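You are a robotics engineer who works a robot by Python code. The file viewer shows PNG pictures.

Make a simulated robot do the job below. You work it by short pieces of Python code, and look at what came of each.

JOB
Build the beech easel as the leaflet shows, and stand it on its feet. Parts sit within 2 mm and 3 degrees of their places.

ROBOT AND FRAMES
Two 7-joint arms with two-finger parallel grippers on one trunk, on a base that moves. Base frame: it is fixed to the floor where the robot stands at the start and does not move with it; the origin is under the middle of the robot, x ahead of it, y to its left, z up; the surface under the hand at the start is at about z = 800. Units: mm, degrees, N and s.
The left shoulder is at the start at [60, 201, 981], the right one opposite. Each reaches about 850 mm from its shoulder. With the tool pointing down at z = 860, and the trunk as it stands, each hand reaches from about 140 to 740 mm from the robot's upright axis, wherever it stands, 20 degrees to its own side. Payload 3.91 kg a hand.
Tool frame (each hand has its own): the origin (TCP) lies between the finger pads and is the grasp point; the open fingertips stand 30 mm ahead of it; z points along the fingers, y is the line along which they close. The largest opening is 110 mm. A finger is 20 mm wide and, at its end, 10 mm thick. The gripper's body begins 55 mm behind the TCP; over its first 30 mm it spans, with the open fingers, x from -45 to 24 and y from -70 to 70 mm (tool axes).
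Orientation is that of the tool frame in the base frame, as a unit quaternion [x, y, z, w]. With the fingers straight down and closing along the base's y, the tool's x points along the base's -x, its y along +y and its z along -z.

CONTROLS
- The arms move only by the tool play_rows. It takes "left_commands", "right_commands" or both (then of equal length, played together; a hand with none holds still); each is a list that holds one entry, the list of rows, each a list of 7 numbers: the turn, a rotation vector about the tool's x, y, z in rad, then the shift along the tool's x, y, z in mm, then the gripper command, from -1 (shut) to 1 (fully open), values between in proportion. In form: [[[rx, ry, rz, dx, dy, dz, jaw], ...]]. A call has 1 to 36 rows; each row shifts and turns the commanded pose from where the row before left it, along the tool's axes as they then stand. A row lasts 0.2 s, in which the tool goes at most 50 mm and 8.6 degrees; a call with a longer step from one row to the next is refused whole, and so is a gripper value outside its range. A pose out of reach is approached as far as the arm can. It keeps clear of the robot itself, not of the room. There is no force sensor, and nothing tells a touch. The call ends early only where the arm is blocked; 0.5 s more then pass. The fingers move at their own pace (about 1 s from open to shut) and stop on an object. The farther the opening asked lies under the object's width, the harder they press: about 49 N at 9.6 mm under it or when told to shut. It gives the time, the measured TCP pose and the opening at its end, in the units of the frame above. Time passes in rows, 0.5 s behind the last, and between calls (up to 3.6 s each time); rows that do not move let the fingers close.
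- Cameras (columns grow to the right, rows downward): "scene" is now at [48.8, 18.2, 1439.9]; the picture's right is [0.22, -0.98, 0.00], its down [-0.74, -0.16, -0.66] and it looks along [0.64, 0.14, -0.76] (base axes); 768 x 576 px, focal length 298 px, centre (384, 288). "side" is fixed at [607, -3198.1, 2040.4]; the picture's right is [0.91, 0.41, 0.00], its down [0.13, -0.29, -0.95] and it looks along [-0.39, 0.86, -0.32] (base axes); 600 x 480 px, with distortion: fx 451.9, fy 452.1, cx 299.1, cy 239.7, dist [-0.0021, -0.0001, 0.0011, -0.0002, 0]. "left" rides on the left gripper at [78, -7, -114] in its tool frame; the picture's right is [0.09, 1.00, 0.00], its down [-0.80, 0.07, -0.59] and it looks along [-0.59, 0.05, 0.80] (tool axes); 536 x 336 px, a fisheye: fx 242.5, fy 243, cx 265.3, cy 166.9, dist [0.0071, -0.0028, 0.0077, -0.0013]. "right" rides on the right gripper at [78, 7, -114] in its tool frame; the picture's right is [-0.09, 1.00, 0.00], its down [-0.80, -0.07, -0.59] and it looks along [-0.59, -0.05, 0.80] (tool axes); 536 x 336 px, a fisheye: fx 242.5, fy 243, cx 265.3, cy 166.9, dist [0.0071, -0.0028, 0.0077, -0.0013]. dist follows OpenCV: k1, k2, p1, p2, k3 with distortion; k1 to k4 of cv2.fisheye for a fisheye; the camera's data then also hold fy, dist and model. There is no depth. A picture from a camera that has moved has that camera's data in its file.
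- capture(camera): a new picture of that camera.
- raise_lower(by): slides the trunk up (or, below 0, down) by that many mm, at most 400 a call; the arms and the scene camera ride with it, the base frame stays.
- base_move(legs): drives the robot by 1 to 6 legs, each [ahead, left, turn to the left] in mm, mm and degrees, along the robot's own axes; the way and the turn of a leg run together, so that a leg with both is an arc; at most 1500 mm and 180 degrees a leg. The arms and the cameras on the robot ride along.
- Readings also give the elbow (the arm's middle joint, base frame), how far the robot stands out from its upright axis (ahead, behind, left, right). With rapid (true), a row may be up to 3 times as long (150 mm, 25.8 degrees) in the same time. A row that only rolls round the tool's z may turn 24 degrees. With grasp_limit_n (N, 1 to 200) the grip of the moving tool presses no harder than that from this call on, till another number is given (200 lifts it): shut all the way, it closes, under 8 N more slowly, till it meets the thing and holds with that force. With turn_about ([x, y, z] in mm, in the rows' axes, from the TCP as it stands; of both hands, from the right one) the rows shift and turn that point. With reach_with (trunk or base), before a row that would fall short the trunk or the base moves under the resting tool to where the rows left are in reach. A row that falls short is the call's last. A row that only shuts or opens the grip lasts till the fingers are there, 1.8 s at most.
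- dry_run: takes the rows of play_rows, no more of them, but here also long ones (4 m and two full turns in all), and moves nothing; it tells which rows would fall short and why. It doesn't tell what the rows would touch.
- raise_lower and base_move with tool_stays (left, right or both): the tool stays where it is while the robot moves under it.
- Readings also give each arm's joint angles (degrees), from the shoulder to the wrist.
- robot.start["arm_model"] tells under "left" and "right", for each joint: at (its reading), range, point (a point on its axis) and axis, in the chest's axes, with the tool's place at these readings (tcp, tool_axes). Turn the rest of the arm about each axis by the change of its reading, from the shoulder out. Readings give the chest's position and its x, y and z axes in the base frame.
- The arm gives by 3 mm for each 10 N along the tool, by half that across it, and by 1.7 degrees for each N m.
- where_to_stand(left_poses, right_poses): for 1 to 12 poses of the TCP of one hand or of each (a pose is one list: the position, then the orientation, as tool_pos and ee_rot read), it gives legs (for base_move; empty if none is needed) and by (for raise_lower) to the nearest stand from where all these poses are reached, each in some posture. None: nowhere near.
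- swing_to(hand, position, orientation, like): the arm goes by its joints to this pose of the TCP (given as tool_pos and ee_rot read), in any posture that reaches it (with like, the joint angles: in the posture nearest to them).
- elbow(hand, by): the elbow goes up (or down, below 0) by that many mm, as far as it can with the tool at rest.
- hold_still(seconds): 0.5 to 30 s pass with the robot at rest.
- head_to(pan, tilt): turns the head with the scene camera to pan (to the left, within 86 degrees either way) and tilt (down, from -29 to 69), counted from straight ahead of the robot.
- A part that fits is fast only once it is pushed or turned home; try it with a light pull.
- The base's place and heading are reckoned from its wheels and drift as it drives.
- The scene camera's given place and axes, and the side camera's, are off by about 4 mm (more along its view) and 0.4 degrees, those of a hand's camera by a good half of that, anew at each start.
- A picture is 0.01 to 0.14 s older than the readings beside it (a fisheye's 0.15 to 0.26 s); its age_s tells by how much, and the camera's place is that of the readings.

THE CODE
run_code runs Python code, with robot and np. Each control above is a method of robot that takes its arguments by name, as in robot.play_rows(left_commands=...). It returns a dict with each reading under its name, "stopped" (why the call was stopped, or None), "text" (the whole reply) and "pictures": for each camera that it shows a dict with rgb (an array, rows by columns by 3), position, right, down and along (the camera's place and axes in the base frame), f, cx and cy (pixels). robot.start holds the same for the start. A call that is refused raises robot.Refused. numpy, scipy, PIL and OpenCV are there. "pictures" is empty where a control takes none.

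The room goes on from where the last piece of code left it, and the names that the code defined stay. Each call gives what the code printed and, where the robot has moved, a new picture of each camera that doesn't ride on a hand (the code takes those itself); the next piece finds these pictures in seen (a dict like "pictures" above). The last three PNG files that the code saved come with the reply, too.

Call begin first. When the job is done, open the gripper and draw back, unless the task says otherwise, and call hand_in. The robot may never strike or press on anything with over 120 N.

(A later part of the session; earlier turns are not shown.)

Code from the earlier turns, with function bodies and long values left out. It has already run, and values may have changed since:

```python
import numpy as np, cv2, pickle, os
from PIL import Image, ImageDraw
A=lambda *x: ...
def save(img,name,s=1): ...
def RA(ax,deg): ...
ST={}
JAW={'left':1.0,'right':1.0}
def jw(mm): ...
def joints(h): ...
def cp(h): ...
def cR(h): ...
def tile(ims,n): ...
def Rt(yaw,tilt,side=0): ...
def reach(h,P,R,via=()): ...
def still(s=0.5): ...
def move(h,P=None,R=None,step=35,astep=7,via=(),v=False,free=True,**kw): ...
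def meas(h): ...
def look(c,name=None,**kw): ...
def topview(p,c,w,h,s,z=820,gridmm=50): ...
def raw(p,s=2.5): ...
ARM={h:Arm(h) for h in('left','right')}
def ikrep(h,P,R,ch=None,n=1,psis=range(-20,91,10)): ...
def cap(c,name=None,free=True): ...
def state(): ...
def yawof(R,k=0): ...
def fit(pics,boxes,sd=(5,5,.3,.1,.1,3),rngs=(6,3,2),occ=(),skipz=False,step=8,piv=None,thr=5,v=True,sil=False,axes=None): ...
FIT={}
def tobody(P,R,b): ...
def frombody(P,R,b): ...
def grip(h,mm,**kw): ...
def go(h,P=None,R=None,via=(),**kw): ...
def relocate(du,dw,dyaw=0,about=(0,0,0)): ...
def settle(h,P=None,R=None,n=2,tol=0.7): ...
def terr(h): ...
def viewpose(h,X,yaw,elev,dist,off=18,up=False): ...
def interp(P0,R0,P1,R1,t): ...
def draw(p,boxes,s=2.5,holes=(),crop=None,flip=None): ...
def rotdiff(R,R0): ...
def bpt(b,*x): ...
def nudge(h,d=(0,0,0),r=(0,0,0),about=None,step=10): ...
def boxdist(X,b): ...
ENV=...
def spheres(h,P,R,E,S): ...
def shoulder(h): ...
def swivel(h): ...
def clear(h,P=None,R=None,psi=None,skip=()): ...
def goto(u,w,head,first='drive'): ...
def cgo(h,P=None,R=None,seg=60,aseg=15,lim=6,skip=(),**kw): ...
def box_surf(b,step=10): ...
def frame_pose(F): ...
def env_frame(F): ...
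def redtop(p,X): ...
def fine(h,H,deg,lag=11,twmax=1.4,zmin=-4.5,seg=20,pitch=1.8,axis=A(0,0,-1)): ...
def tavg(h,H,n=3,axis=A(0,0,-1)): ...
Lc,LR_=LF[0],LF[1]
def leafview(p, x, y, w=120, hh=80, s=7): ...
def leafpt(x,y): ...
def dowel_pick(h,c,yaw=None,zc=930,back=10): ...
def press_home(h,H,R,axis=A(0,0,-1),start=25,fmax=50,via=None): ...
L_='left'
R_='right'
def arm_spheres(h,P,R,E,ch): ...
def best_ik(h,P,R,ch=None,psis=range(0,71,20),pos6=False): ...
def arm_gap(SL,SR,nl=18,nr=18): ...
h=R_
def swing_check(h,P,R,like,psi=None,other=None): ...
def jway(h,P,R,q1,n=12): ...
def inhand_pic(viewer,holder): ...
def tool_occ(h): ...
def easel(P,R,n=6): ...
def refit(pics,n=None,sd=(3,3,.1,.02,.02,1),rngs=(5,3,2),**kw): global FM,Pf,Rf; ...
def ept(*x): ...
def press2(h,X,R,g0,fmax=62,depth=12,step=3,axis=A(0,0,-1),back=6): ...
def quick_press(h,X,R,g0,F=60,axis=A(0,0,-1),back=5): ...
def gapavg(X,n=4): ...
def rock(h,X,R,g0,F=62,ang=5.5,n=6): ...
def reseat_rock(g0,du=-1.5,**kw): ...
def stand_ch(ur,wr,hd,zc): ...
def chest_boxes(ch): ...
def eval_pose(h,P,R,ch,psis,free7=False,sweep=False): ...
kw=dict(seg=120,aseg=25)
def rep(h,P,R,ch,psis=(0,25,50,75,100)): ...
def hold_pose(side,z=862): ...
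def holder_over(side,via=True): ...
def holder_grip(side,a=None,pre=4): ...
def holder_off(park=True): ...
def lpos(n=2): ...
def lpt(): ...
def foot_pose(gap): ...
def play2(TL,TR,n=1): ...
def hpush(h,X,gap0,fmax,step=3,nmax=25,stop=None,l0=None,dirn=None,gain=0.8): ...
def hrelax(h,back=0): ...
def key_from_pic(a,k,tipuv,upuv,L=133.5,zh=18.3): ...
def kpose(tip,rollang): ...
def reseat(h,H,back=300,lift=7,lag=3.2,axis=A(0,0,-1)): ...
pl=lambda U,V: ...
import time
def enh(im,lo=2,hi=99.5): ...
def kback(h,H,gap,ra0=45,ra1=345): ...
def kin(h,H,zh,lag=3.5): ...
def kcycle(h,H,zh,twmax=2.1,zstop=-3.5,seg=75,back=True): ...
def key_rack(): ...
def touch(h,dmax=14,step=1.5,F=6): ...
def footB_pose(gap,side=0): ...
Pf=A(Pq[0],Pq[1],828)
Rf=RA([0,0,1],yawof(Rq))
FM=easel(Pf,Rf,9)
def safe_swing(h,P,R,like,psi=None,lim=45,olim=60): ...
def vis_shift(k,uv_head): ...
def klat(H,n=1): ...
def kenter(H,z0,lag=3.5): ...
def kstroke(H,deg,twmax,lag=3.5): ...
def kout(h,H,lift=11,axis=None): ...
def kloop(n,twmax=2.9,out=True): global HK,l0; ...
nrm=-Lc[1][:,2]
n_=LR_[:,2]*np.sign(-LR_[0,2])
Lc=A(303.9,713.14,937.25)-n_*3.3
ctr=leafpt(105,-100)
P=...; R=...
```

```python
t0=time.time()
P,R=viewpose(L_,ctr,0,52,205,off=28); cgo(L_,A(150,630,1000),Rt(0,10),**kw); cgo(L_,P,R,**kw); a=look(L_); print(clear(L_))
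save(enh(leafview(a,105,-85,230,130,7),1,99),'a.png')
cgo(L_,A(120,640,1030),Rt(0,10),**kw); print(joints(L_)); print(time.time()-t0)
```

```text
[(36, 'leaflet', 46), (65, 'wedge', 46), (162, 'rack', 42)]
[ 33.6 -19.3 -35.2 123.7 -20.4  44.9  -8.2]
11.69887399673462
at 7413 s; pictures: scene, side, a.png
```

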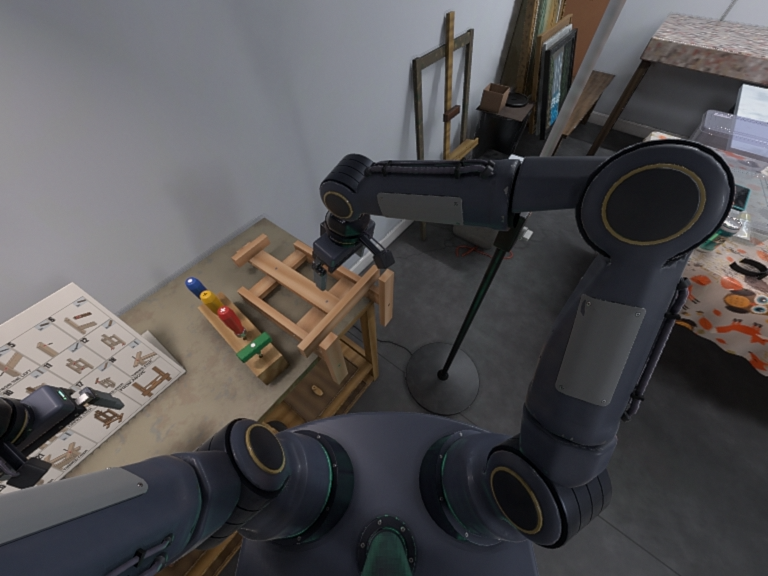

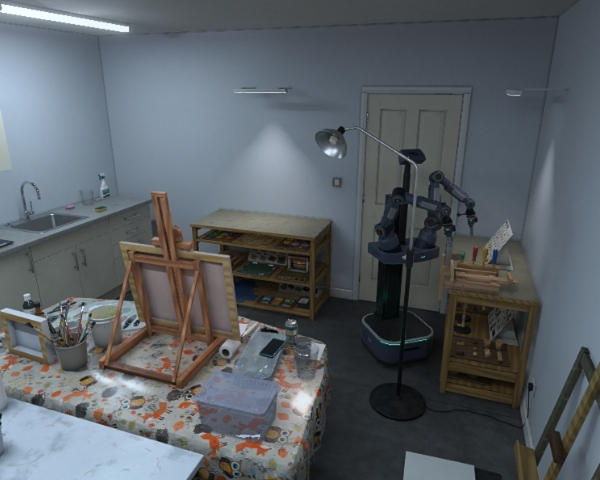

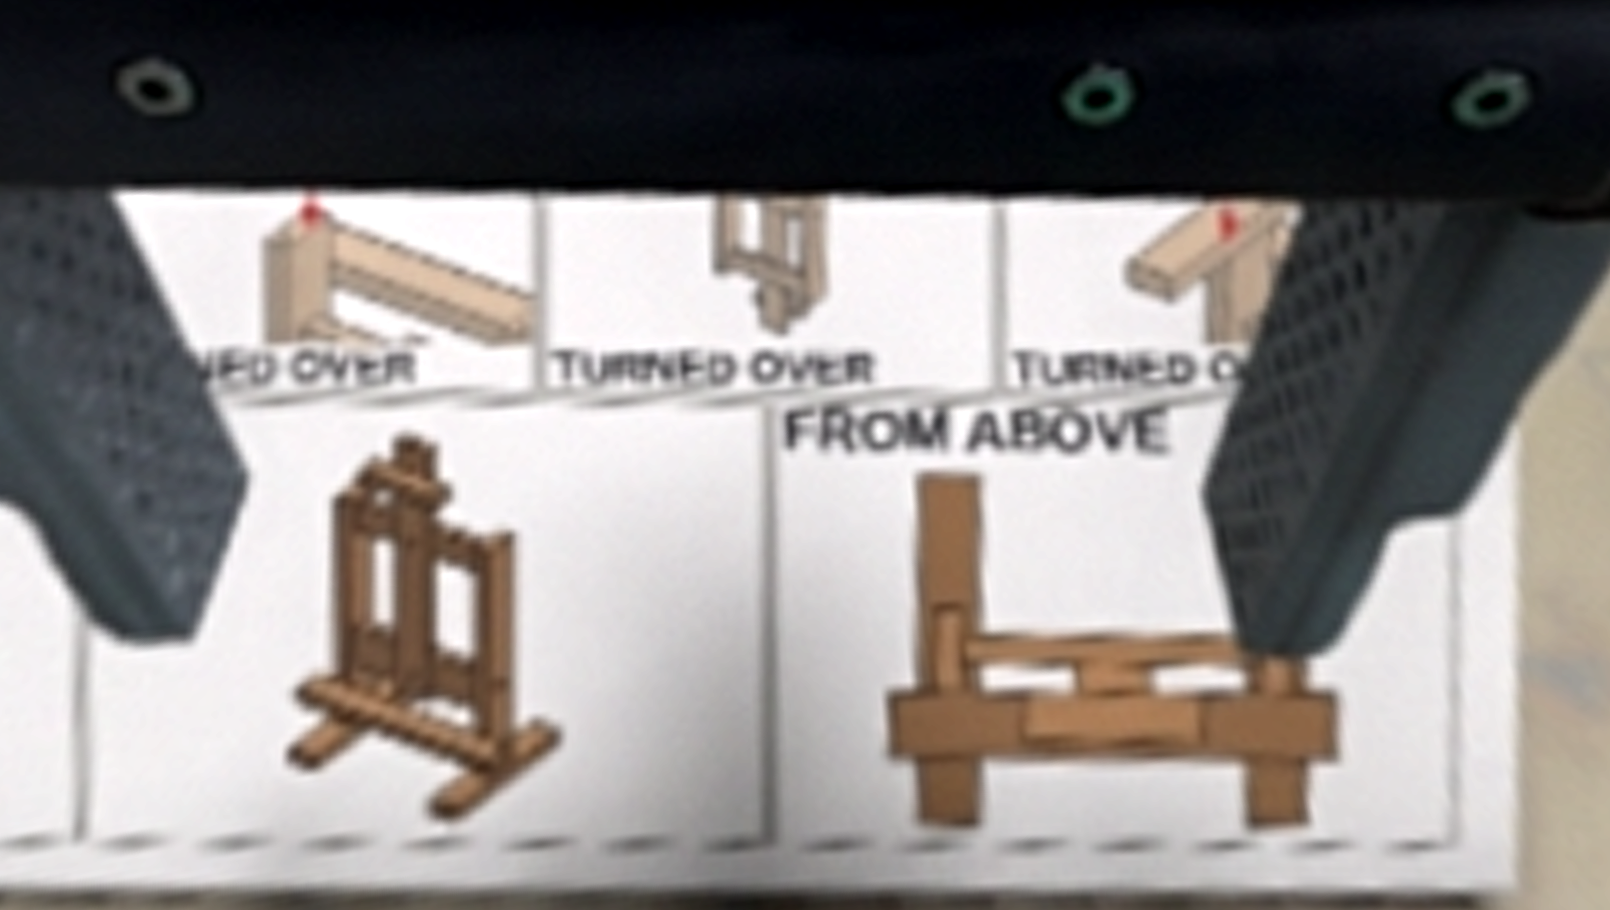

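```python
t0=time.time()
GX=-12; GZ=28
Pg=ept(GX,-0.8,GZ); Rg=Rt(yawof(Rf),0)
EB=[tobody(Pg,Rg,b) for b in FM]; EP=np.concatenate([box_surf(b,12) for b in EB])
ENV0={k:v for k,v in ENV.items() if k not in('stileA','lrail','urail','stileB','mast','ledge','clamp','footA','footB')}
ENV0['bench']=[A(0,0,0),np.eye(3),A(0,10,0),A(535,1244,800)]
def uppath(uc=170,wc=157):
    W=[(Pg,Rg),(Pg+A(0,0,60),Rg),(A(Pg[0],wc-2,1000),Rt(0,0))]
    for t,u,z in[(15,Pg[0],1030),(30,Pg[0],1050),(45,Pg[0]+5,1055),(60,Pg[0]+10,1055),(75,uc-GZ-5,1045),(90,uc-GZ,1020),(90,uc-GZ,990+GX)]: W.append((A(u,wc-0.8,z),Rt(0,t)))
    return W
for hh in (L_,R_):
    for psi in (0,25):
        print(hh,psi)
        for P,R in uppath():
            Ls=[t for t in ARM[hh].ik(P,R,None,[psi]) if abs(t[2][2])<110 and t[2][5]>0]
            X=EP@R.T+P; env=min((round(float(boxdist(X,b).min())),n) for n,b in ENV0.items())
            if not Ls: print('  none',P); continue
            t=Ls[0]; Sp=spheres(hh,P,R,t[3],shoulder(hh)); own=(np.linalg.norm(X[:,None]-Sp[None,:16,:3],axis=2)-Sp[None,:16,3]).min()
            ar=min((round(float((boxdist(Sp[:,:3],b)-Sp[:,3]).min())),n) for n,b in ENV0.items())
            print('  ',P.round(),t[2].round().astype(int),t[3].round().astype(int),'own %.0f'%own,env,ar)
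print(time.time()-t0)
```

```text
left 0
   [121. 151. 856.] [-16  53 -25  93   0  37  55] [   5  300 1310] own 138 (0, 'bench') (24, 'bench')
   [121. 151. 916.] [-21  46 -28  93   0  45  55] [ -15  324 1343] own 138 (29, 'rack') (84, 'bench')
   [ 121.  155. 1000.] [-28  38 -34  90   0  57  52] [ -41  359 1376] own 138 (46, 'key') (107, 'key')
   [ 121.  156. 1030.] [-38  34 -37  96 -16  50  67] [ -74  378 1396] own 138 (45, 'bench') (118, 'tools')
   [ 121.  156. 1050.] [-46  33 -38 102 -37  48  87] [ -96  386 1404] own 138 (35, 'bench') (122, 'tools')
   [ 126.  156. 1055.] [-48  35 -35 107 -61  49 110] [-105  377 1402] own 138 (26, 'bench') (124, 'tools')
   [ 131.  156. 1055.] [-46  39 -30 111 -81  57 131] [-108  353 1392] own 138 (22, 'key') (125, 'tools')
   [ 137.  156. 1045.] [-42  47 -25 113 -95  69 148] [-103  311 1366] own 138 (14, 'key') (123, 'tools')
   [ 142.  156. 1020.] [ -36   59  -21  112 -104   85  161] [ -89  257 1314] own 138 (14, 'key') (113, 'bench')
   [142. 156. 978.] [ -33   66  -20  109 -104   86  166] [ -83  232 1280] own 131 (0, 'bench') (71, 'bench')
left 25
   [121. 151. 856.] [  6  50   6  93 -38  43  83] [  82  362 1288] own 138 (0, 'bench') (24, 'bench')
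   [121. 151. 916.] [  4  43   7  93 -33  50  79] [  64  385 1320] own 138 (29, 'rack') (84, 'bench')
   [ 121.  155. 1000.] [  1  34   8  90 -28  61  72] [  39  416 1355] own 138 (46, 'key') (107, 'key')
   [ 121.  156. 1030.] [ -5  29   9  96 -44  60  87] [  15  427 1374] own 138 (45, 'bench') (118, 'tools')
   [ 121.  156. 1050.] [-10  28  10 102 -61  63 103] [   2  427 1382] own 138 (35, 'bench') (122, 'tools')
   [ 126.  156. 1055.] [-13  31  11 107 -79  69 119] [  -1  411 1379] own 138 (26, 'bench') (124, 'tools')
   [ 131.  156. 1055.] [-14  36  11 111 -94  78 132] [   1  382 1367] own 138 (22, 'key') (125, 'tools')
   [ 137.  156. 1045.] [ -15   44    9  113 -107   91  144] [   7  341 1340] own 138 (14, 'key') (123, 'tools')
   [ 142.  156. 1020.] [ -13   56    6  112 -118  105  153] [  19  291 1289] own 52 (14, 'key') (113, 'bench')
   [142. 156. 978.] [ -12   63    5  109 -119  106  158] [  23  268 1256] own 36 (0, 'bench') (71, 'bench')
right 0
   [121. 151. 856.] [-45  86 -15  44   0  64 -13] [-155  199 1198] own 138 (0, 'bench') (24, 'bench')
   [121. 151. 916.] [-46  80 -15  44   0  70 -13] [-167  201 1229] own 127 (29, 'rack') (84, 'bench')
   [ 121.  155. 1000.] [-48  75 -15  40   0  80 -10] [-182  206 1260] own 107 (46, 'key') (110, 'key')
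   [ 121.  156. 1030.] [-51  62 -17  59   3  58 -12] [-226  210 1320] own 138 (45, 'bench') (122, 'tools')
   [ 121.  156. 1050.] [-53  54 -19  74   9  37 -17] [-261  212 1354] own 138 (35, 'bench') (126, 'tools')
   [ 126.  156. 1055.] [-54  51 -20  86  33  16 -41] [-277  212 1366] own 138 (26, 'bench') (128, 'tools')
   [ 131.  156. 1055.] [ -53   51  -20   95  133   15 -141] [-275  209 1364] own 138 (22, 'key') (129, 'tools')
   [ 137.  156. 1045.] [ -51   57  -19   99  159   38 -166] [-250  201 1342] own 138 (14, 'key') (127, 'tools')
  none [ 142.   156.2 1020. ]
  none [142.  156.2 978. ]
right 25
   [121. 151. 856.] [-36  85   9  44 -27  66  -2] [-165  149 1186] own 136 (0, 'bench') (24, 'bench')
   [121. 151. 916.] [-37  80  10  44 -26  72  -3] [-176  151 1218] own 130 (29, 'rack') (84, 'bench')
   [ 121.  155. 1000.] [-40  74  11  40 -25  82  -1] [-188  160 1250] own 113 (46, 'key') (110, 'key')
   [ 121.  156. 1030.] [-38  62  12  59 -26  61   3] [-234  142 1305] own 138 (45, 'bench') (122, 'tools')
   [ 121.  156. 1050.] [-36  53  12  74 -30  40   8] [-273  130 1336] own 138 (35, 'bench') (126, 'tools')
   [ 126.  156. 1055.] [-33  50  13  86 -45  18  22] [-293  120 1346] own 138 (26, 'bench') (128, 'tools')
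   [ 131.  156. 1055.] [ -31   50   12   95 -153   11  128] [-294  110 1342] own 138 (22, 'key') (129, 'tools')
  none [ 137.   156.2 1045. ]
   [ 142.  156. 1020.] [-27  66   8  98 160  56 166] [-236   91 1272] own 138 (14, 'key') (113, 'bench')
   [142. 156. 978.] [-26  72   7  96 158  60 166] [-217   89 1241] own 138 (0, 'bench') (71, 'bench')
0.1922614574432373
at 7413 s; pictures: none, as the robot has not moved
```

```python
FL=RA([0,0,1],180)
Rg=Rt(yawof(Rf),0)@FL
EB=[tobody(Pg,Rg,b) for b in FM]; EP=np.concatenate([box_surf(b,12) for b in EB])
def uppath(uc=180,wc=155):
    W=[(Pg,Rg),(Pg+A(0,0,60),Rg),(A(Pg[0],wc-2,1000),Rt(0,0)@FL)]
    for t,u,z in[(15,Pg[0],1035),(30,Pg[0],1060),(45,Pg[0]+5,1070),(60,Pg[0]+10,1070),(75,uc-GZ-5,1055),(90,uc-GZ,1025),(90,uc-GZ,990+GX)]: W.append((A(u,wc-0.8,z),Rt(0,t)@FL))
    return W
ch=stand_ch(-445,424,-51.9,1093)
for psi in (0,25,45):
    print(psi)
    for P,R in uppath():
        Ls=[t for t in ARM[L_].ik(P,R,ch,[psi]) if abs(t[2][2])<110 and t[2][5]>0]
        X=EP@R.T+P; env=min((round(float(boxdist(X,b).min())),n) for n,b in ENV0.items())
        if not Ls: print('  none',P); continue
        t=Ls[0]; Sp=arm_spheres(L_,P,R,t[3],ch); own=(np.linalg.norm(X[:,None]-Sp[None,:16,:3],axis=2)-Sp[None,:16,3]).min()
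        ar=min((round(float((boxdist(Sp[:,:3],b)-Sp[:,3]).min())),n) for n,b in ENV0.items())
        print('  ',P.round(),t[2].round().astype(int),t[3].round().astype(int),'own %.0f'%own,env,ar)
```

```text
0
   [121. 151. 856.] [  -5   57  -24   76    0   46 -134] [ -44  306 1276] own 138 (0, 'bench') (24, 'bench')
   [121. 151. 916.] [  -8   51  -26   76    0   53 -134] [ -61  323 1308] own 138 (29, 'rack') (84, 'bench')
   [ 121.  153. 1000.] [ -13   44  -29   73    0   64 -137] [ -84  345 1342] own 136 (48, 'key') (108, 'key')
   [ 121.  154. 1035.] [ -23   38  -34   82  -14   54 -125] [-121  360 1372] own 138 (50, 'bench') (120, 'tools')
   [ 121.  154. 1060.] [ -31   35  -36   89  -33   47 -108] [-149  370 1388] own 138 (39, 'key') (127, 'tools')
   [ 126.  154. 1070.] [-35  35 -36  96 -58  44 -84] [-162  368 1391] own 138 (36, 'key') (132, 'tools')
   [ 131.  154. 1070.] [-35  38 -33 102 -85  49 -58] [-163  352 1384] own 138 (35, 'rack') (134, 'tools')
   [ 147.  154. 1055.] [ -29   46  -28  104 -105   60  -37] [-145  318 1357] own 138 (19, 'key') (128, 'tools')
   [ 152.  154. 1025.] [ -23   57  -24  103 -117   77  -23] [-121  273 1306] own 138 (21, 'key') (111, 'key')
   [152. 154. 978.] [ -19   64  -22  101 -118   80  -18] [-108  251 1269] own 138 (0, 'bench') (97, 'key')
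25
   [121. 151. 856.] [  13   54    6   76  -33   51 -113] [  13  369 1257] own 138 (0, 'bench') (24, 'bench')
   [121. 151. 916.] [  11   48    7   76  -30   57 -115] [  -2  383 1289] own 138 (29, 'rack') (84, 'bench')
   [ 121.  153. 1000.] [   8   41    7   73  -27   68 -120] [ -25  402 1324] own 138 (48, 'key') (108, 'key')
   [ 121.  154. 1035.] [   3   34    7   82  -42   62 -108] [ -51  417 1353] own 138 (50, 'bench') (120, 'tools')
   [ 121.  154. 1060.] [ -1  31   8  89 -60  60 -92] [ -69  424 1368] own 138 (39, 'key') (127, 'tools')
   [ 126.  154. 1070.] [ -4  31   8  96 -80  62 -75] [ -74  420 1369] own 138 (36, 'key') (132, 'tools')
   [ 131.  154. 1070.] [ -4  34   9 102 -99  69 -59] [ -69  402 1361] own 138 (35, 'rack') (134, 'tools')
   [ 147.  154. 1055.] [  -3   42    8  104 -117   79  -45] [ -51  371 1333] own 138 (19, 'key') (128, 'tools')
   [ 152.  154. 1025.] [   0   54    6  103 -131   94  -34] [ -30  329 1282] own 122 (21, 'key') (111, 'key')
   [152. 154. 978.] [   1   61    5  101 -133   96  -30] [ -20  309 1247] own 103 (0, 'bench') (97, 'key')
45
   [121. 151. 856.] [  27   58   30   76  -55   60 -102] [  51  412 1217] own 138 (0, 'bench') (24, 'bench')
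   [121. 151. 916.] [  26   52   32   76  -51   66 -104] [  39  423 1250] own 138 (29, 'rack') (84, 'bench')
   [ 121.  153. 1000.] [  24   45   35   73  -46   75 -110] [  19  436 1286] own 138 (48, 'key') (108, 'key')
   [ 121.  154. 1035.] [ 22  39  38  82 -60  73 -98] [   1  449 1312] own 138 (50, 'bench') (120, 'tools')
   [ 121.  154. 1060.] [ 21  37  41  89 -76  73 -86] [  -9  453 1324] own 138 (39, 'key') (127, 'tools')
   [ 126.  154. 1070.] [ 20  37  42  96 -93  77 -74] [  -9  447 1323] own 138 (36, 'key') (132, 'tools')
   [ 131.  154. 1070.] [  18   41   40  102 -110   84  -63] [  -3  430 1311] own 138 (35, 'rack') (134, 'tools')
   [ 147.  154. 1055.] [  17   48   35  104 -128   93  -54] [  13  405 1282] own 138 (19, 'key') (128, 'tools')
   [ 152.  154. 1025.] [  17   58   29  103 -145  105  -46] [  29  372 1232] own 93 (21, 'key') (111, 'key')
   [152. 154. 978.] [  17   65   26  101 -147  106  -42] [  35  356 1199] own 81 (0, 'bench') (97, 'key')
at 7413 s; pictures: none, as the robot has not moved
```

```python
t0=time.time()
cgo(h,A(-190,50,1050),Rt(10,40),**kw); print(joints(h),ST['right_elbow'],clear(h))
cgo(L_,A(140,560,1085),Rt(0,0),**kw)
X0=ST['robot x, y, heading'].copy(); goto(-445,424,X0[2])
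a=look(h); Fq=fit([a],FM,sd=(12,12,.1,.02,.02,1.5),rngs=(10,6,4,2)); Pq,Rq=frame_pose(Fq); d=Pq-Pf; print('easel appears',d,yawof(Rq)-yawof(Rf))
relocate(d[0],d[1],yawof(Rq)-yawof(Rf),about=Pf*A(1,1,0))
JAW[L_]=jw(80)
cgo(L_,A(110,350,1085),Rt(-80,0),**kw); cgo(L_,A(Pg[0],Pg[1]+10,1040),Rt(-165,0),**kw); print(joints(L_),ST['left_elbow'],swivel(L_))
cgo(L_,Pg+A(0,0,75),Rg,seg=80); settle(L_,n=1); b=look(L_); print(joints(L_),ST['left_elbow'],swivel(L_),clear(L_))
Fq=fit([b],FM,sd=(3,3,.1,.02,.02,1),rngs=(5,3,2)); Pq,Rq=frame_pose(Fq); print(Pq,Pf,yawof(Rq))
save(tile([draw(b,Fq,1.8),raw(look(h),1.8)],2),'a.png'); state(); print(time.time()-t0)
```

```text
[ 46.2  14.2  56.1 126.7   3.6  24.9 -61.2] [-568.94  103.53 1379.5 ] [(136, 'footB', 42), (142, 'lamp', 21), (184, 'footA', 46)]
base [-452.48  427.18  -51.56] None [460.0, 287.0, 519.0, 445.0]
fit d [-1.58 -0.04 -1.03  0.01  0.16 -0.19] n 397 med px 0.24 sd [0.31 0.15 0.16 0.02 0.03 0.05] -> P [125.45 262.59 826.97] yaw 2.79
easel appears [-1.95 -0.06 -1.07] -0.19492633042240026
[   9.9   37.4   12.3   71.8  -28.9   73.6 -104.7] [ -29.03  425.82 1333.3 ] 29.211262209558132
[  13.3   46.9   12.2   75.7  -33.5   61.  -113. ] [   0.68  396.84 1292.5 ] 28.671304937238578 [(49, 'mast', 46), (65, 'lrail', 46), (67, 'stileA', 42)]
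fit d [ 0.01  2.51 -0.91 -0.28 -0.   -0.19] n 193 med px 0.39 sd [0.13 0.05 0.13 0.05 0.02 0.04] -> P [127.03 265.13 827.09] yaw 2.80
[132.4  155.27 827.62] [132.76 152.77 828.  ] 2.799516119400864
left [121.17 152.2  933.  ] z [-0.  0. -1.] x [ 1.    0.05 -0.  ] op 80.2 q [  13.3   46.9   12.2   75.7  -33.5   61.  -113. ] el [   0.68  396.84 1292.5 ]
right [-285.17   50.16 1047.3 ] z [ 0.63  0.11 -0.77] x [-0.75 -0.14 -0.64] op 101.8 q [ 46.4  14.3  56.3 126.6   3.7  25.3 -61.6] el [-666.72  100.85 1381.3 ]
robot [-451.36  425.24  -51.36] chest z 1093.0999999999992 t 7432.4
41.70071578025818
at 7432 s; pictures: scene, side, a.png
```

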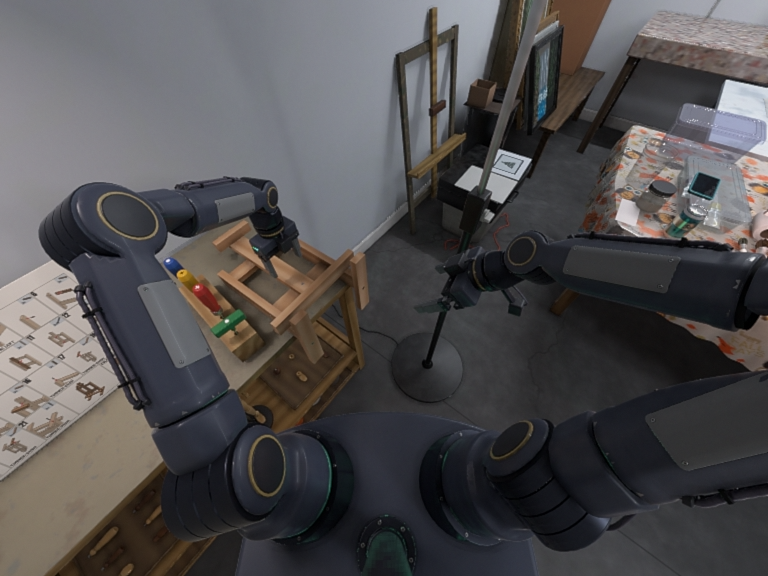

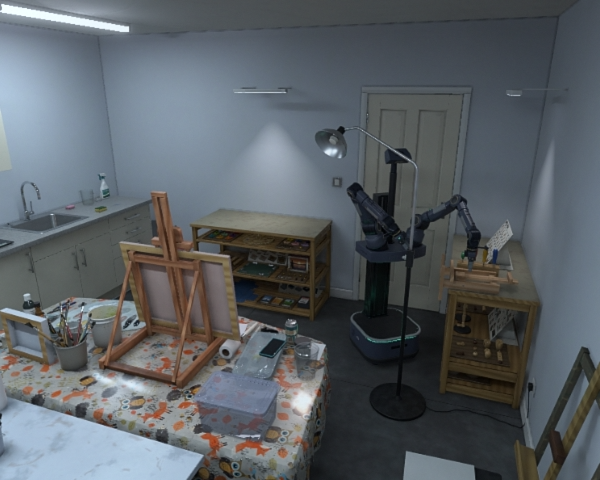

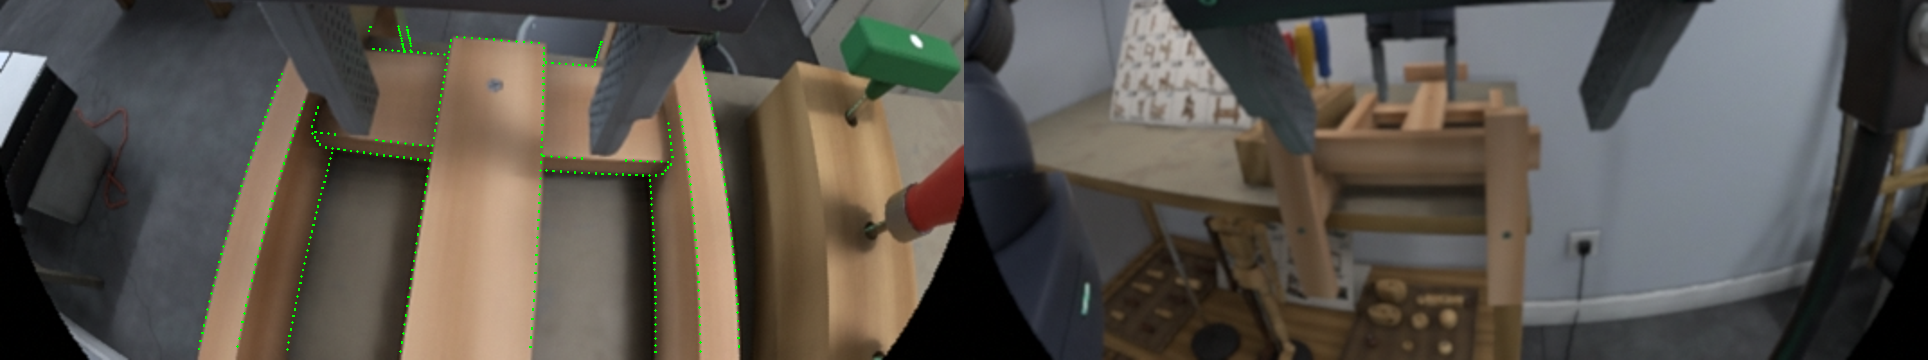

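```python
t0=time.time()
Pf=A(Pq[0],Pq[1],828); Rf=RA([0,0,1],yawof(Rq)); FM=easel(Pf,Rf,9); env_frame(FM)
GX=-14; GZ=29; Pg=ept(GX,-0.8,GZ); Rg=Rt(yawof(Rf),0)@FL
go(L_,Pg+A(0,0,35),Rg,step=15); settle(L_,n=1); go(L_,Pg,Rg,step=8,free=False); still(); print(terr(L_))
grip(L_,58); grip(L_,0); Pm,Rm=meas(L_); EB=[tobody(Pm,Rm,b) for b in FM]; EP=np.concatenate([box_surf(b,12) for b in EB])
def easel_now(pics,sd=(1,1,1.5,1,3,1),v=False):
    """easel as held, refitted in the left camera; returns boxes and the slip in the hand"""
    p=pics[0]; B=[frombody(p['P'],p['R'],b) for b in EB]; F=fit(pics,B,sd=sd,rngs=(6,3,2),piv=p['P'],axes=p['R'],v=v)
    return F,p['R'].T@(FIT['T'][0]@p['P']+FIT['T'][1]-p['P']),p['R'].T@rotdiff(F[0][1],B[0][1])
a=cap(L_,free=False); F,d0,r0=easel_now([a],sd=(1,1,1.5,1,3,1)); print('before',d0,r0)
move(L_,cp(L_)+A(0,0,21),free=False,step=3); still(); a=cap(L_,free=False); F,d,r=easel_now([a]); print('lifted',d-d0,r-r0,terr(L_),ST['left_opening'])
still(2); a=cap(L_,free=False); F,d,r=easel_now([a]); print('2 s on',d-d0,r-r0,terr(L_))
c=cap(h); save(tile([draw(a,F,1.8),draw(c,F,1.8)],2),'a.png'); print(time.time()-t0)
```

```text
left cmd [118.46 153.78 857.  ] err [-0.03 -3.15 -1.7 ] [-0.12 -0.23 -0.31] open 80.2
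(array([-0.61, -1.83, -1.85]), array([-0.14, -0.16, -0.27]))
left opening 58.2 err [-0.3  -2.73 -2.  ]
left opening 51.5 err [-1.13 -0.75 -0.5 ]
before [ 0.01  0.75 -0.89] [-0.48  0.04 -0.27]
lifted [-0.14  0.01  0.07] [ 0.   -0.02  0.02] (array([-0.49, -0.71, -2.01]), array([-0.15, -0.19, -0.14])) 51.5
2 s on [-0.16  0.    0.07] [ 0.   -0.02  0.04] (array([-0.49, -0.71, -2.1 ]), array([-0.15, -0.19, -0.14]))
64.8241012096405
at 7444 s; pictures: scene, side, a.png
```

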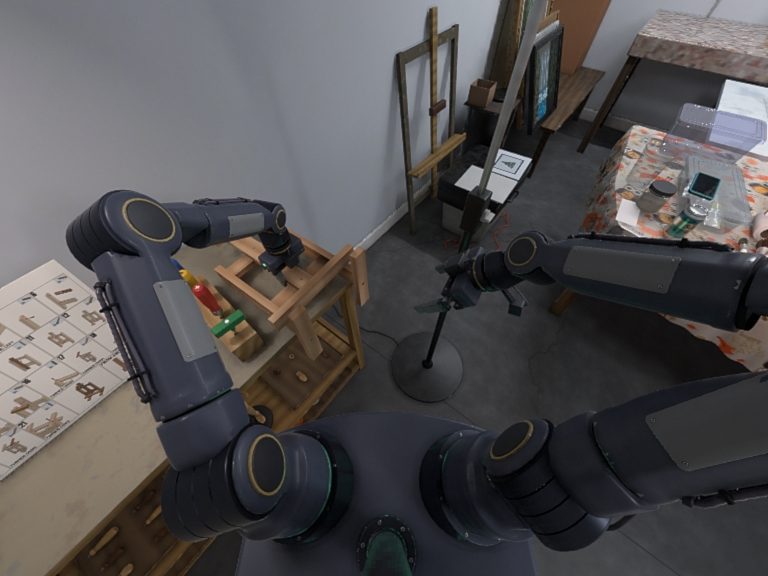

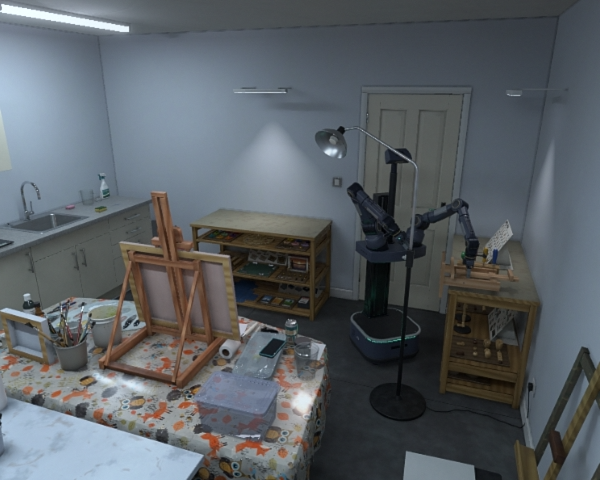

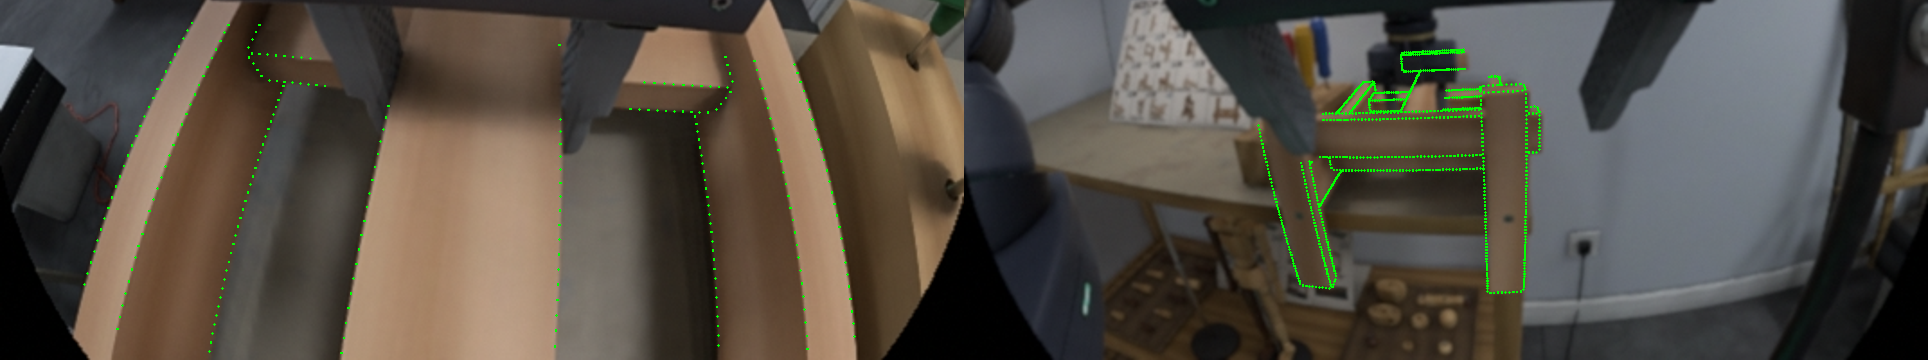

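```python
t0=time.time()
def ego(P,R,step=12,astep=3):
    P0,R0=cp(L_),cR(L_)
    for s in np.linspace(0,1,6)[1:]:
        Pi,Ri=interp(P0,R0,A(P),R,s); X=EP@Ri.T+Pi; env=min((round(float(boxdist(X,b).min())),n) for n,b in ENV0.items())
        if env[0]<9: raise RuntimeError('too near %s'%(env,))
    ok,t=reach(L_,P,R)
    if not ok: raise RuntimeError(t)
    move(L_,P,R,free=False,step=step,astep=astep); still()
    a=cap(L_,free=False); F,d,r=easel_now([a]); Pm,Rm=meas(L_); X=EP@Rm.T+Pm
    Sp=spheres(L_,Pm,Rm,A(ST['left_elbow']),shoulder(L_)); own=(np.linalg.norm(X[:,None]-Sp[None,:16,:3],axis=2)-Sp[None,:16,3]).min()
    print(A(P).round(),'slip',(d-d0).round(1),(r-r0).round(1),'env',env,'own %.0f'%own,'q',joints(L_).round(),'psi %.0f'%swivel(L_),'err',terr(L_)[0].round(1))
    if np.abs(r-r0).max()>3: raise RuntimeError('slipping')
    return a,F
wc=154
ego(Pg+A(0,-1,70),Rg); ego(A(Pg[0],wc-2,1000),Rt(0,0)@FL)
ego(A(Pg[0],wc-1,1035),Rt(0,15)@FL); ego(A(Pg[0],wc-1,1060),Rt(0,30)@FL); a,F=ego(A(Pg[0]+5,wc-1,1070),Rt(0,45)@FL)
c=cap(h); save(tile([draw(a,F,1.8),draw(c,F,1.8)],2),'a.png'); print(time.time()-t0)
```

```text
left cmd [118.46 152.78 927.  ] err [-2.27 -2.46 -1.3 ] [-0.12 -0.11 -0.08] open 51.5
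[118. 153. 927.] slip [-0.1 -0.   0.1] [ 0. -0.  0.] env (27, 'rack') own 136 q [  13.   47.   12.   77.  -34.   59. -112.] psi 29 err [-2.  -1.8 -1.5]
[ 118.  152. 1000.] slip [-0.1 -0.   0.1] [-0. -0.  0.] env (49, 'key') own 136 q [  11.   41.   14.   74.  -32.   69. -117.] psi 31 err [-2.  -0.8 -0.1]
[ 118.  153. 1035.] slip [-0.   0.1  0.1] [ 0.  0. -0.] env (50, 'bench') own 136 q [   4.   34.   10.   82.  -43.   63. -107.] psi 27 err [-1.7 -1.  -0.3]
[ 118.  153. 1060.] slip [0.2 0.  0. ] [ 0.  -0.2  0. ] env (41, 'key') own 136 q [ -4.  31.   5.  90. -58.  59. -92.] psi 24 err [-2.8 -1.  -0.9]
[ 123.  153. 1070.] slip [0.1 0.1 0.1] [ 0.1 -0.3  0. ] env (38, 'key') own 136 q [-12.  31.  -1.  97. -76.  58. -75.] psi 20 err [-2.9 -0.3 -2.1]
77.53464698791504
at 7454 s; pictures: scene, side, a.png
```

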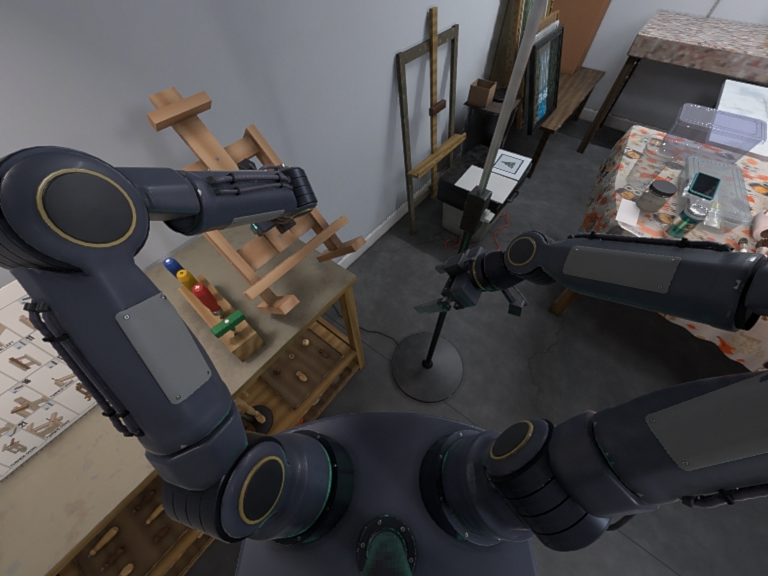

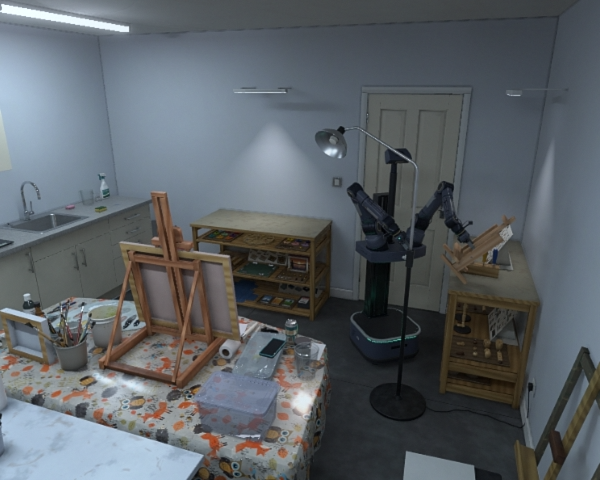

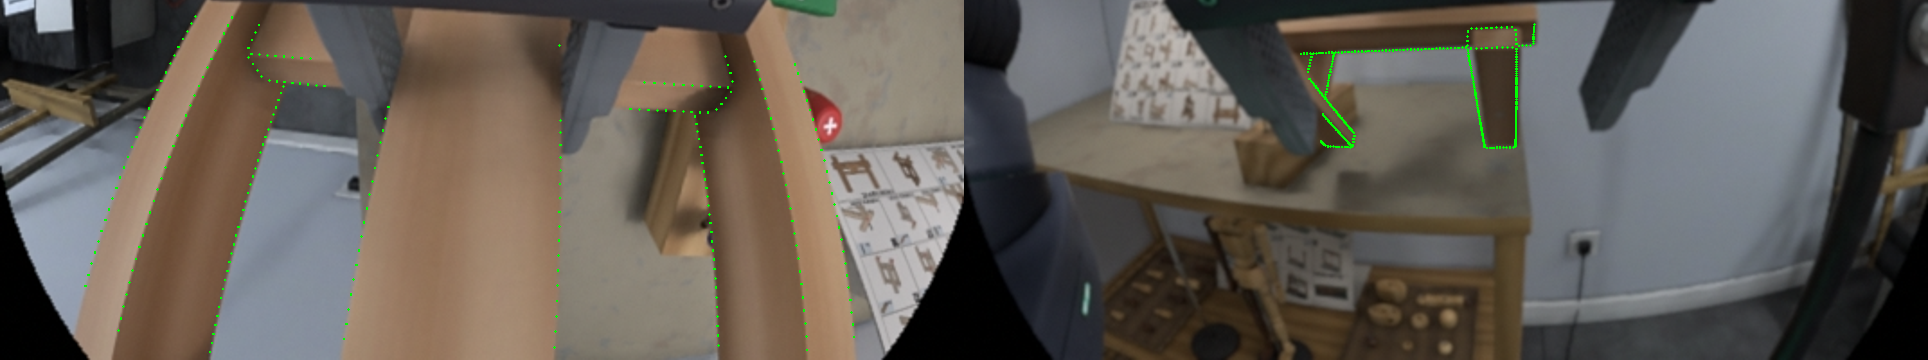

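```python
t0=time.time()
ego(A(Pg[0]+12,wc-1,1070),Rt(0,60)@FL); ego(A(146,wc-1,1055),Rt(0,75)@FL); a,F=ego(A(152,wc-1,1022),Rt(0,90)@FL)
c=cap(h); s=cap('scene')
def tv(p):
    im=Image.fromarray(topview(p,(170,180),400,380,2.3,z=800)); d_=ImageDraw.Draw(im)
    for b in F[7:]:
        X=box_surf(b,6); 
        for x in X: U=(180-x[1]+200)*2.3; V=(170-x[0]+190)*2.3; d_.point((U,V),fill=(255,0,255))
    return np.array(im)
save(tile([tv(c),tv(s)],2),'b.png'); save(tile([draw(a,F,1.8),draw(c,F,1.8)],2),'a.png')
for b in F[7:]: print([bpt(b,x,0,10).round(1) for x in(-118,118)])
print(time.time()-t0)
```

```text
[ 130.  153. 1070.] slip [-0.   0.   0.1] [ 0.1 -0.5  0.1] env (36, 'rack') own 136 q [-16.  34.  -6. 102. -94.  62. -58.] psi 16 err [-1.8 -1.8 -0.6]
[ 146.  153. 1055.] slip [-0.1  0.   0.1] [ 0.1 -0.5  0.1] env (22, 'key') own 136 q [ -18.   42.  -12.  104. -110.   69.  -41.] psi 12 err [ 0.2 -0.6 -0.9]
[ 152.  153. 1022.] slip [-0.2  0.   0.2] [ 0.1 -0.7  0.2] env (22, 'key') own 136 q [ -18.   55.  -17.  103. -120.   82.  -26.] psi 6 err [-1.1 -0.9 -2.4]
[array([294.5, 260.6, 841.7]), array([ 58.6, 263.3, 846.1])]
[array([292. ,  40.6, 841.4]), array([ 56. ,  43.3, 845.9])]
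46.20541214942932
at 7461 s; pictures: scene, side, b.png, a.png
```

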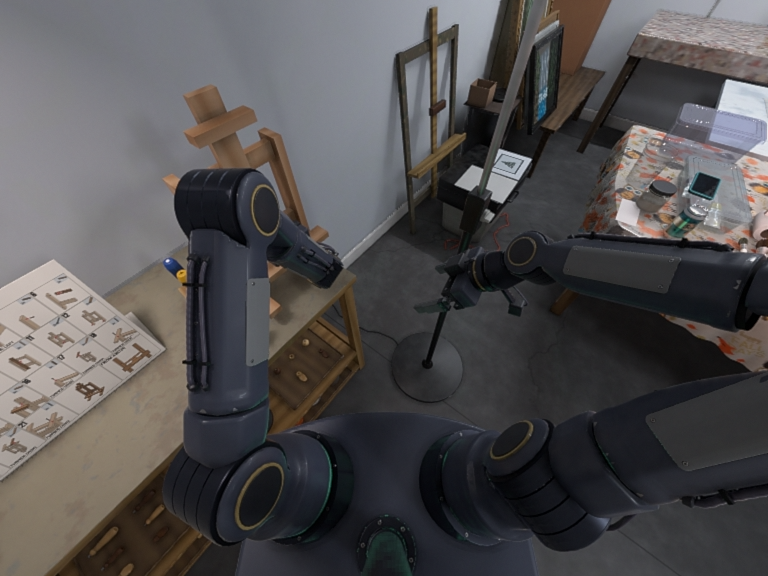

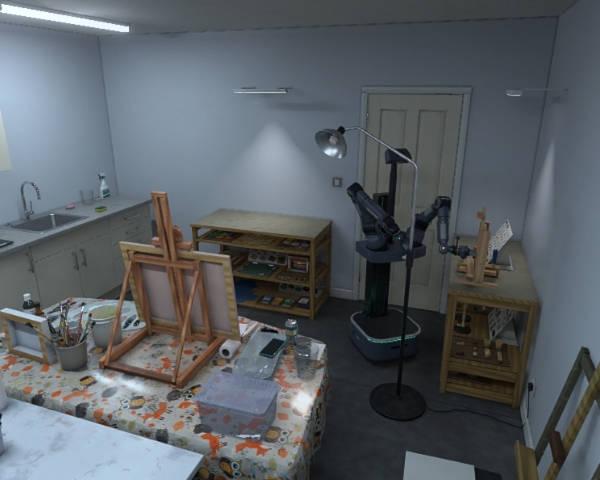

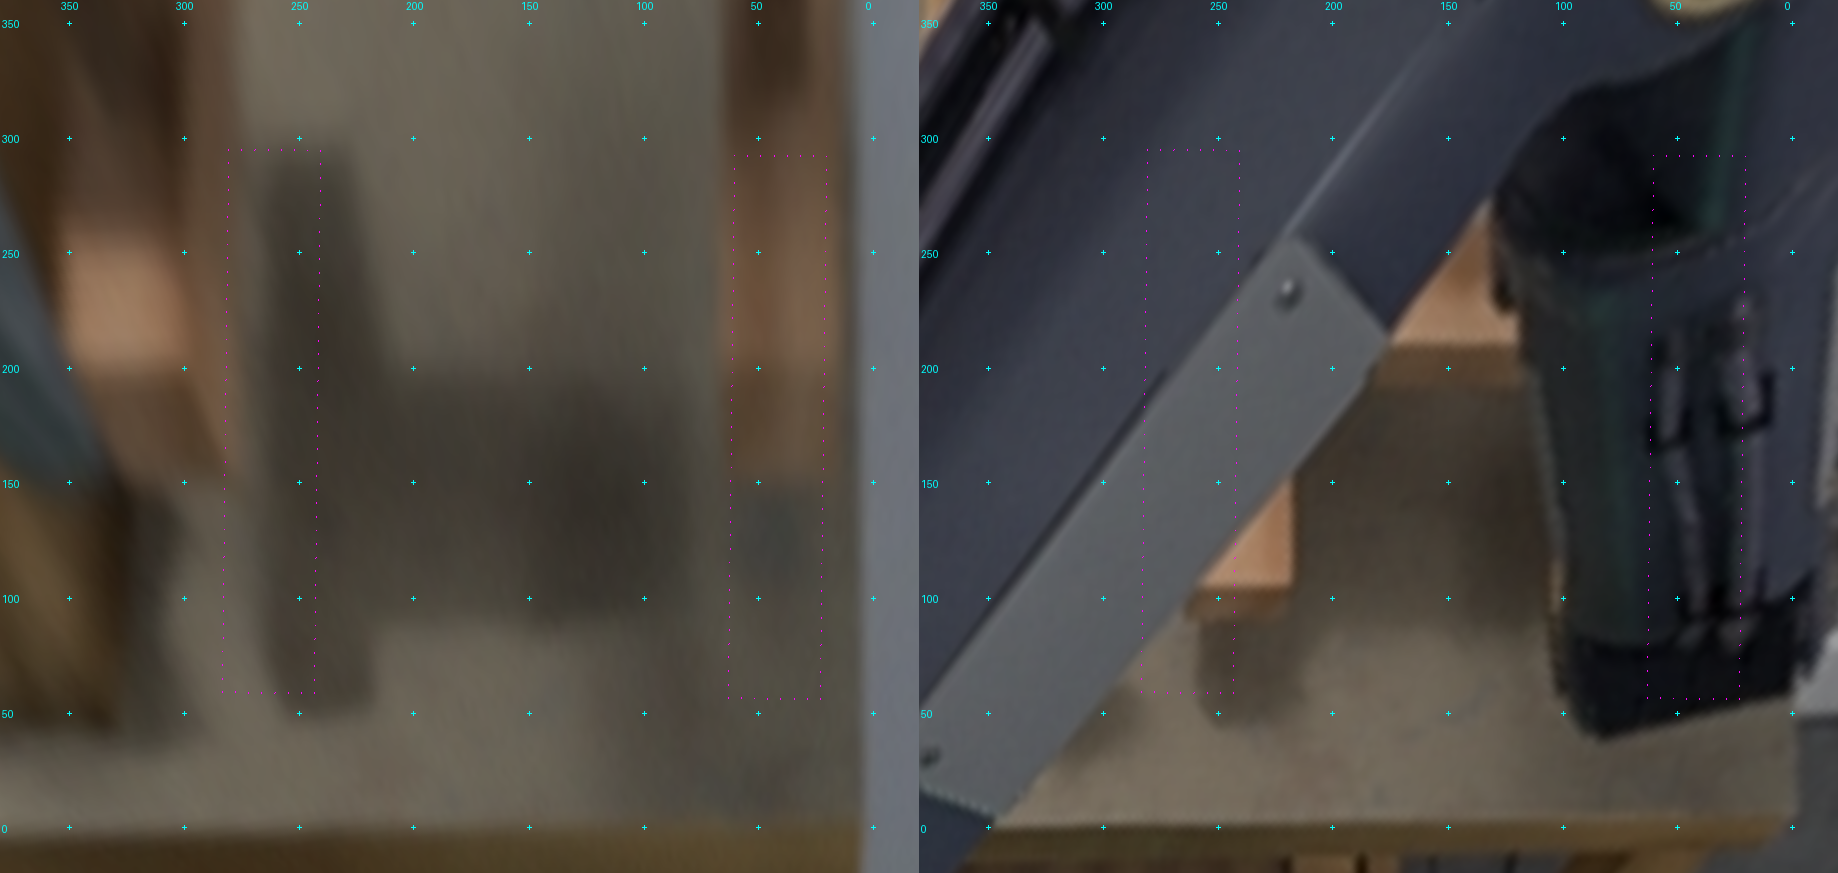

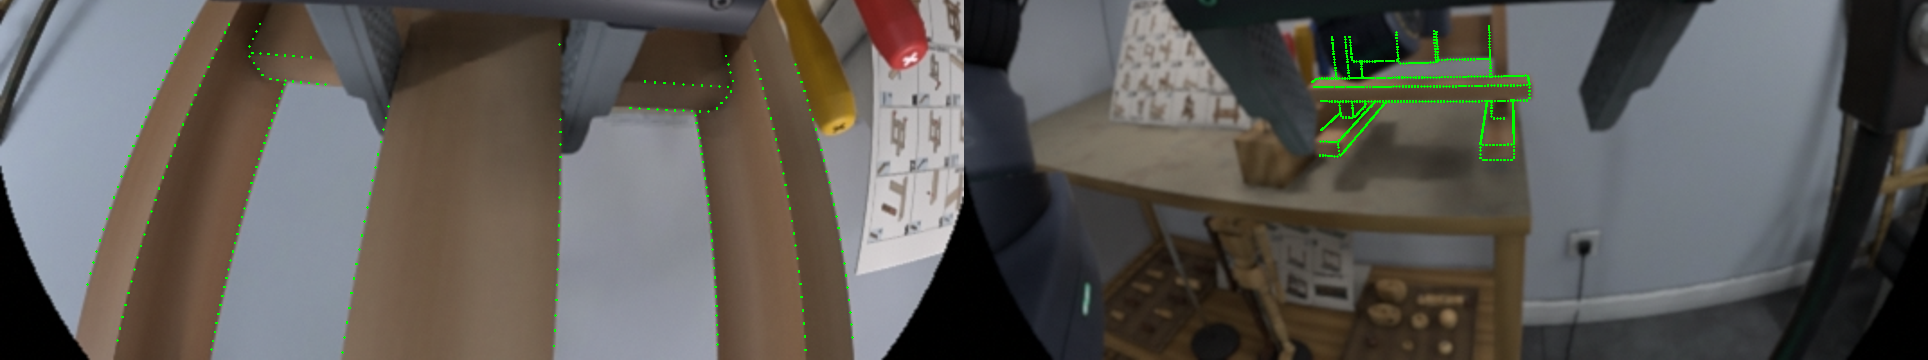

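```python
t0=time.time()
def feet(n=2):
    out=[]
    for i in range(n):
        still(); a=cap(L_,free=False); F,d,r=easel_now([a]); out.append([bpt(b,x,0,10) for b in F[7:] for x in(-118,118)])
    return np.mean(out,0),a,F
Rup=Rt(0.5,91.05)@FL
move(L_,cp(L_)+A(0,5,-30),Rup,free=False,step=6); Z,a,F=feet(); print(Z.round(1))
pit=np.degrees((Z[1,2]+Z[3,2]-Z[0,2]-Z[2,2])/2/236); rl=np.degrees((Z[0,2]+Z[1,2]-Z[2,2]-Z[3,2])/2/220); print(pit,rl)
nudge(L_,(0,0,-(Z[:,2].mean()-803.5)),(-rl*.8,-pit*.8,0),step=3); Z,a,F=feet(1); print(Z[:,2].round(1),terr(L_))
e0=terr(L_)[0][2]
for i in range(6):
    nudge(L_,(0,0,-1.5),step=1.5); e=terr(L_); print(round(float(meas(L_)[0][2]),1),e[0].round(1),e[1].round(2))
    if e[0][2]-e0>2.4 and i>=2: break
Z,a,F=feet(1); print(Z.round(1)); c=cap(h); save(tile([draw(a,F,1.8),draw(c,F,1.8)],2),'a.png'); print(time.time()-t0)
```

```text
left cmd [152. 158. 992.] err [-0.82 -3.49 -0.2 ] [-0.04  0.32 -0.27] open 51.5
[[296.8 264.6 815.7]
 [ 60.8 265.4 815.5]
 [296.1  44.6 816.7]
 [ 60.1  45.4 816.4]]
-0.055163305092487486 -0.2506904202337669
[801.5 801.4 802.4 802.3] (array([-0.98, -1.7 , -2.33]), array([-0.17,  0.26, -0.35]))
975.4 [-0.8 -1.8 -2.6] [-0.2   0.25 -0.46]
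974.3 [-1.7 -1.7 -2.1] [ 0.12  0.41 -0.47]
974.3 [-1.7 -1.7 -0.6] [ 0.16  0.4  -0.27]
974.3 [-1.7 -1.7  0.9] [ 0.16  0.4  -0.35]
[[296.  265.9 798.9]
 [ 60.  266.7 799.5]
 [295.2  45.9 798.7]
 [ 59.2  46.7 799.2]]
70.67883968353271
at 7470 s; pictures: scene, side, a.png
```

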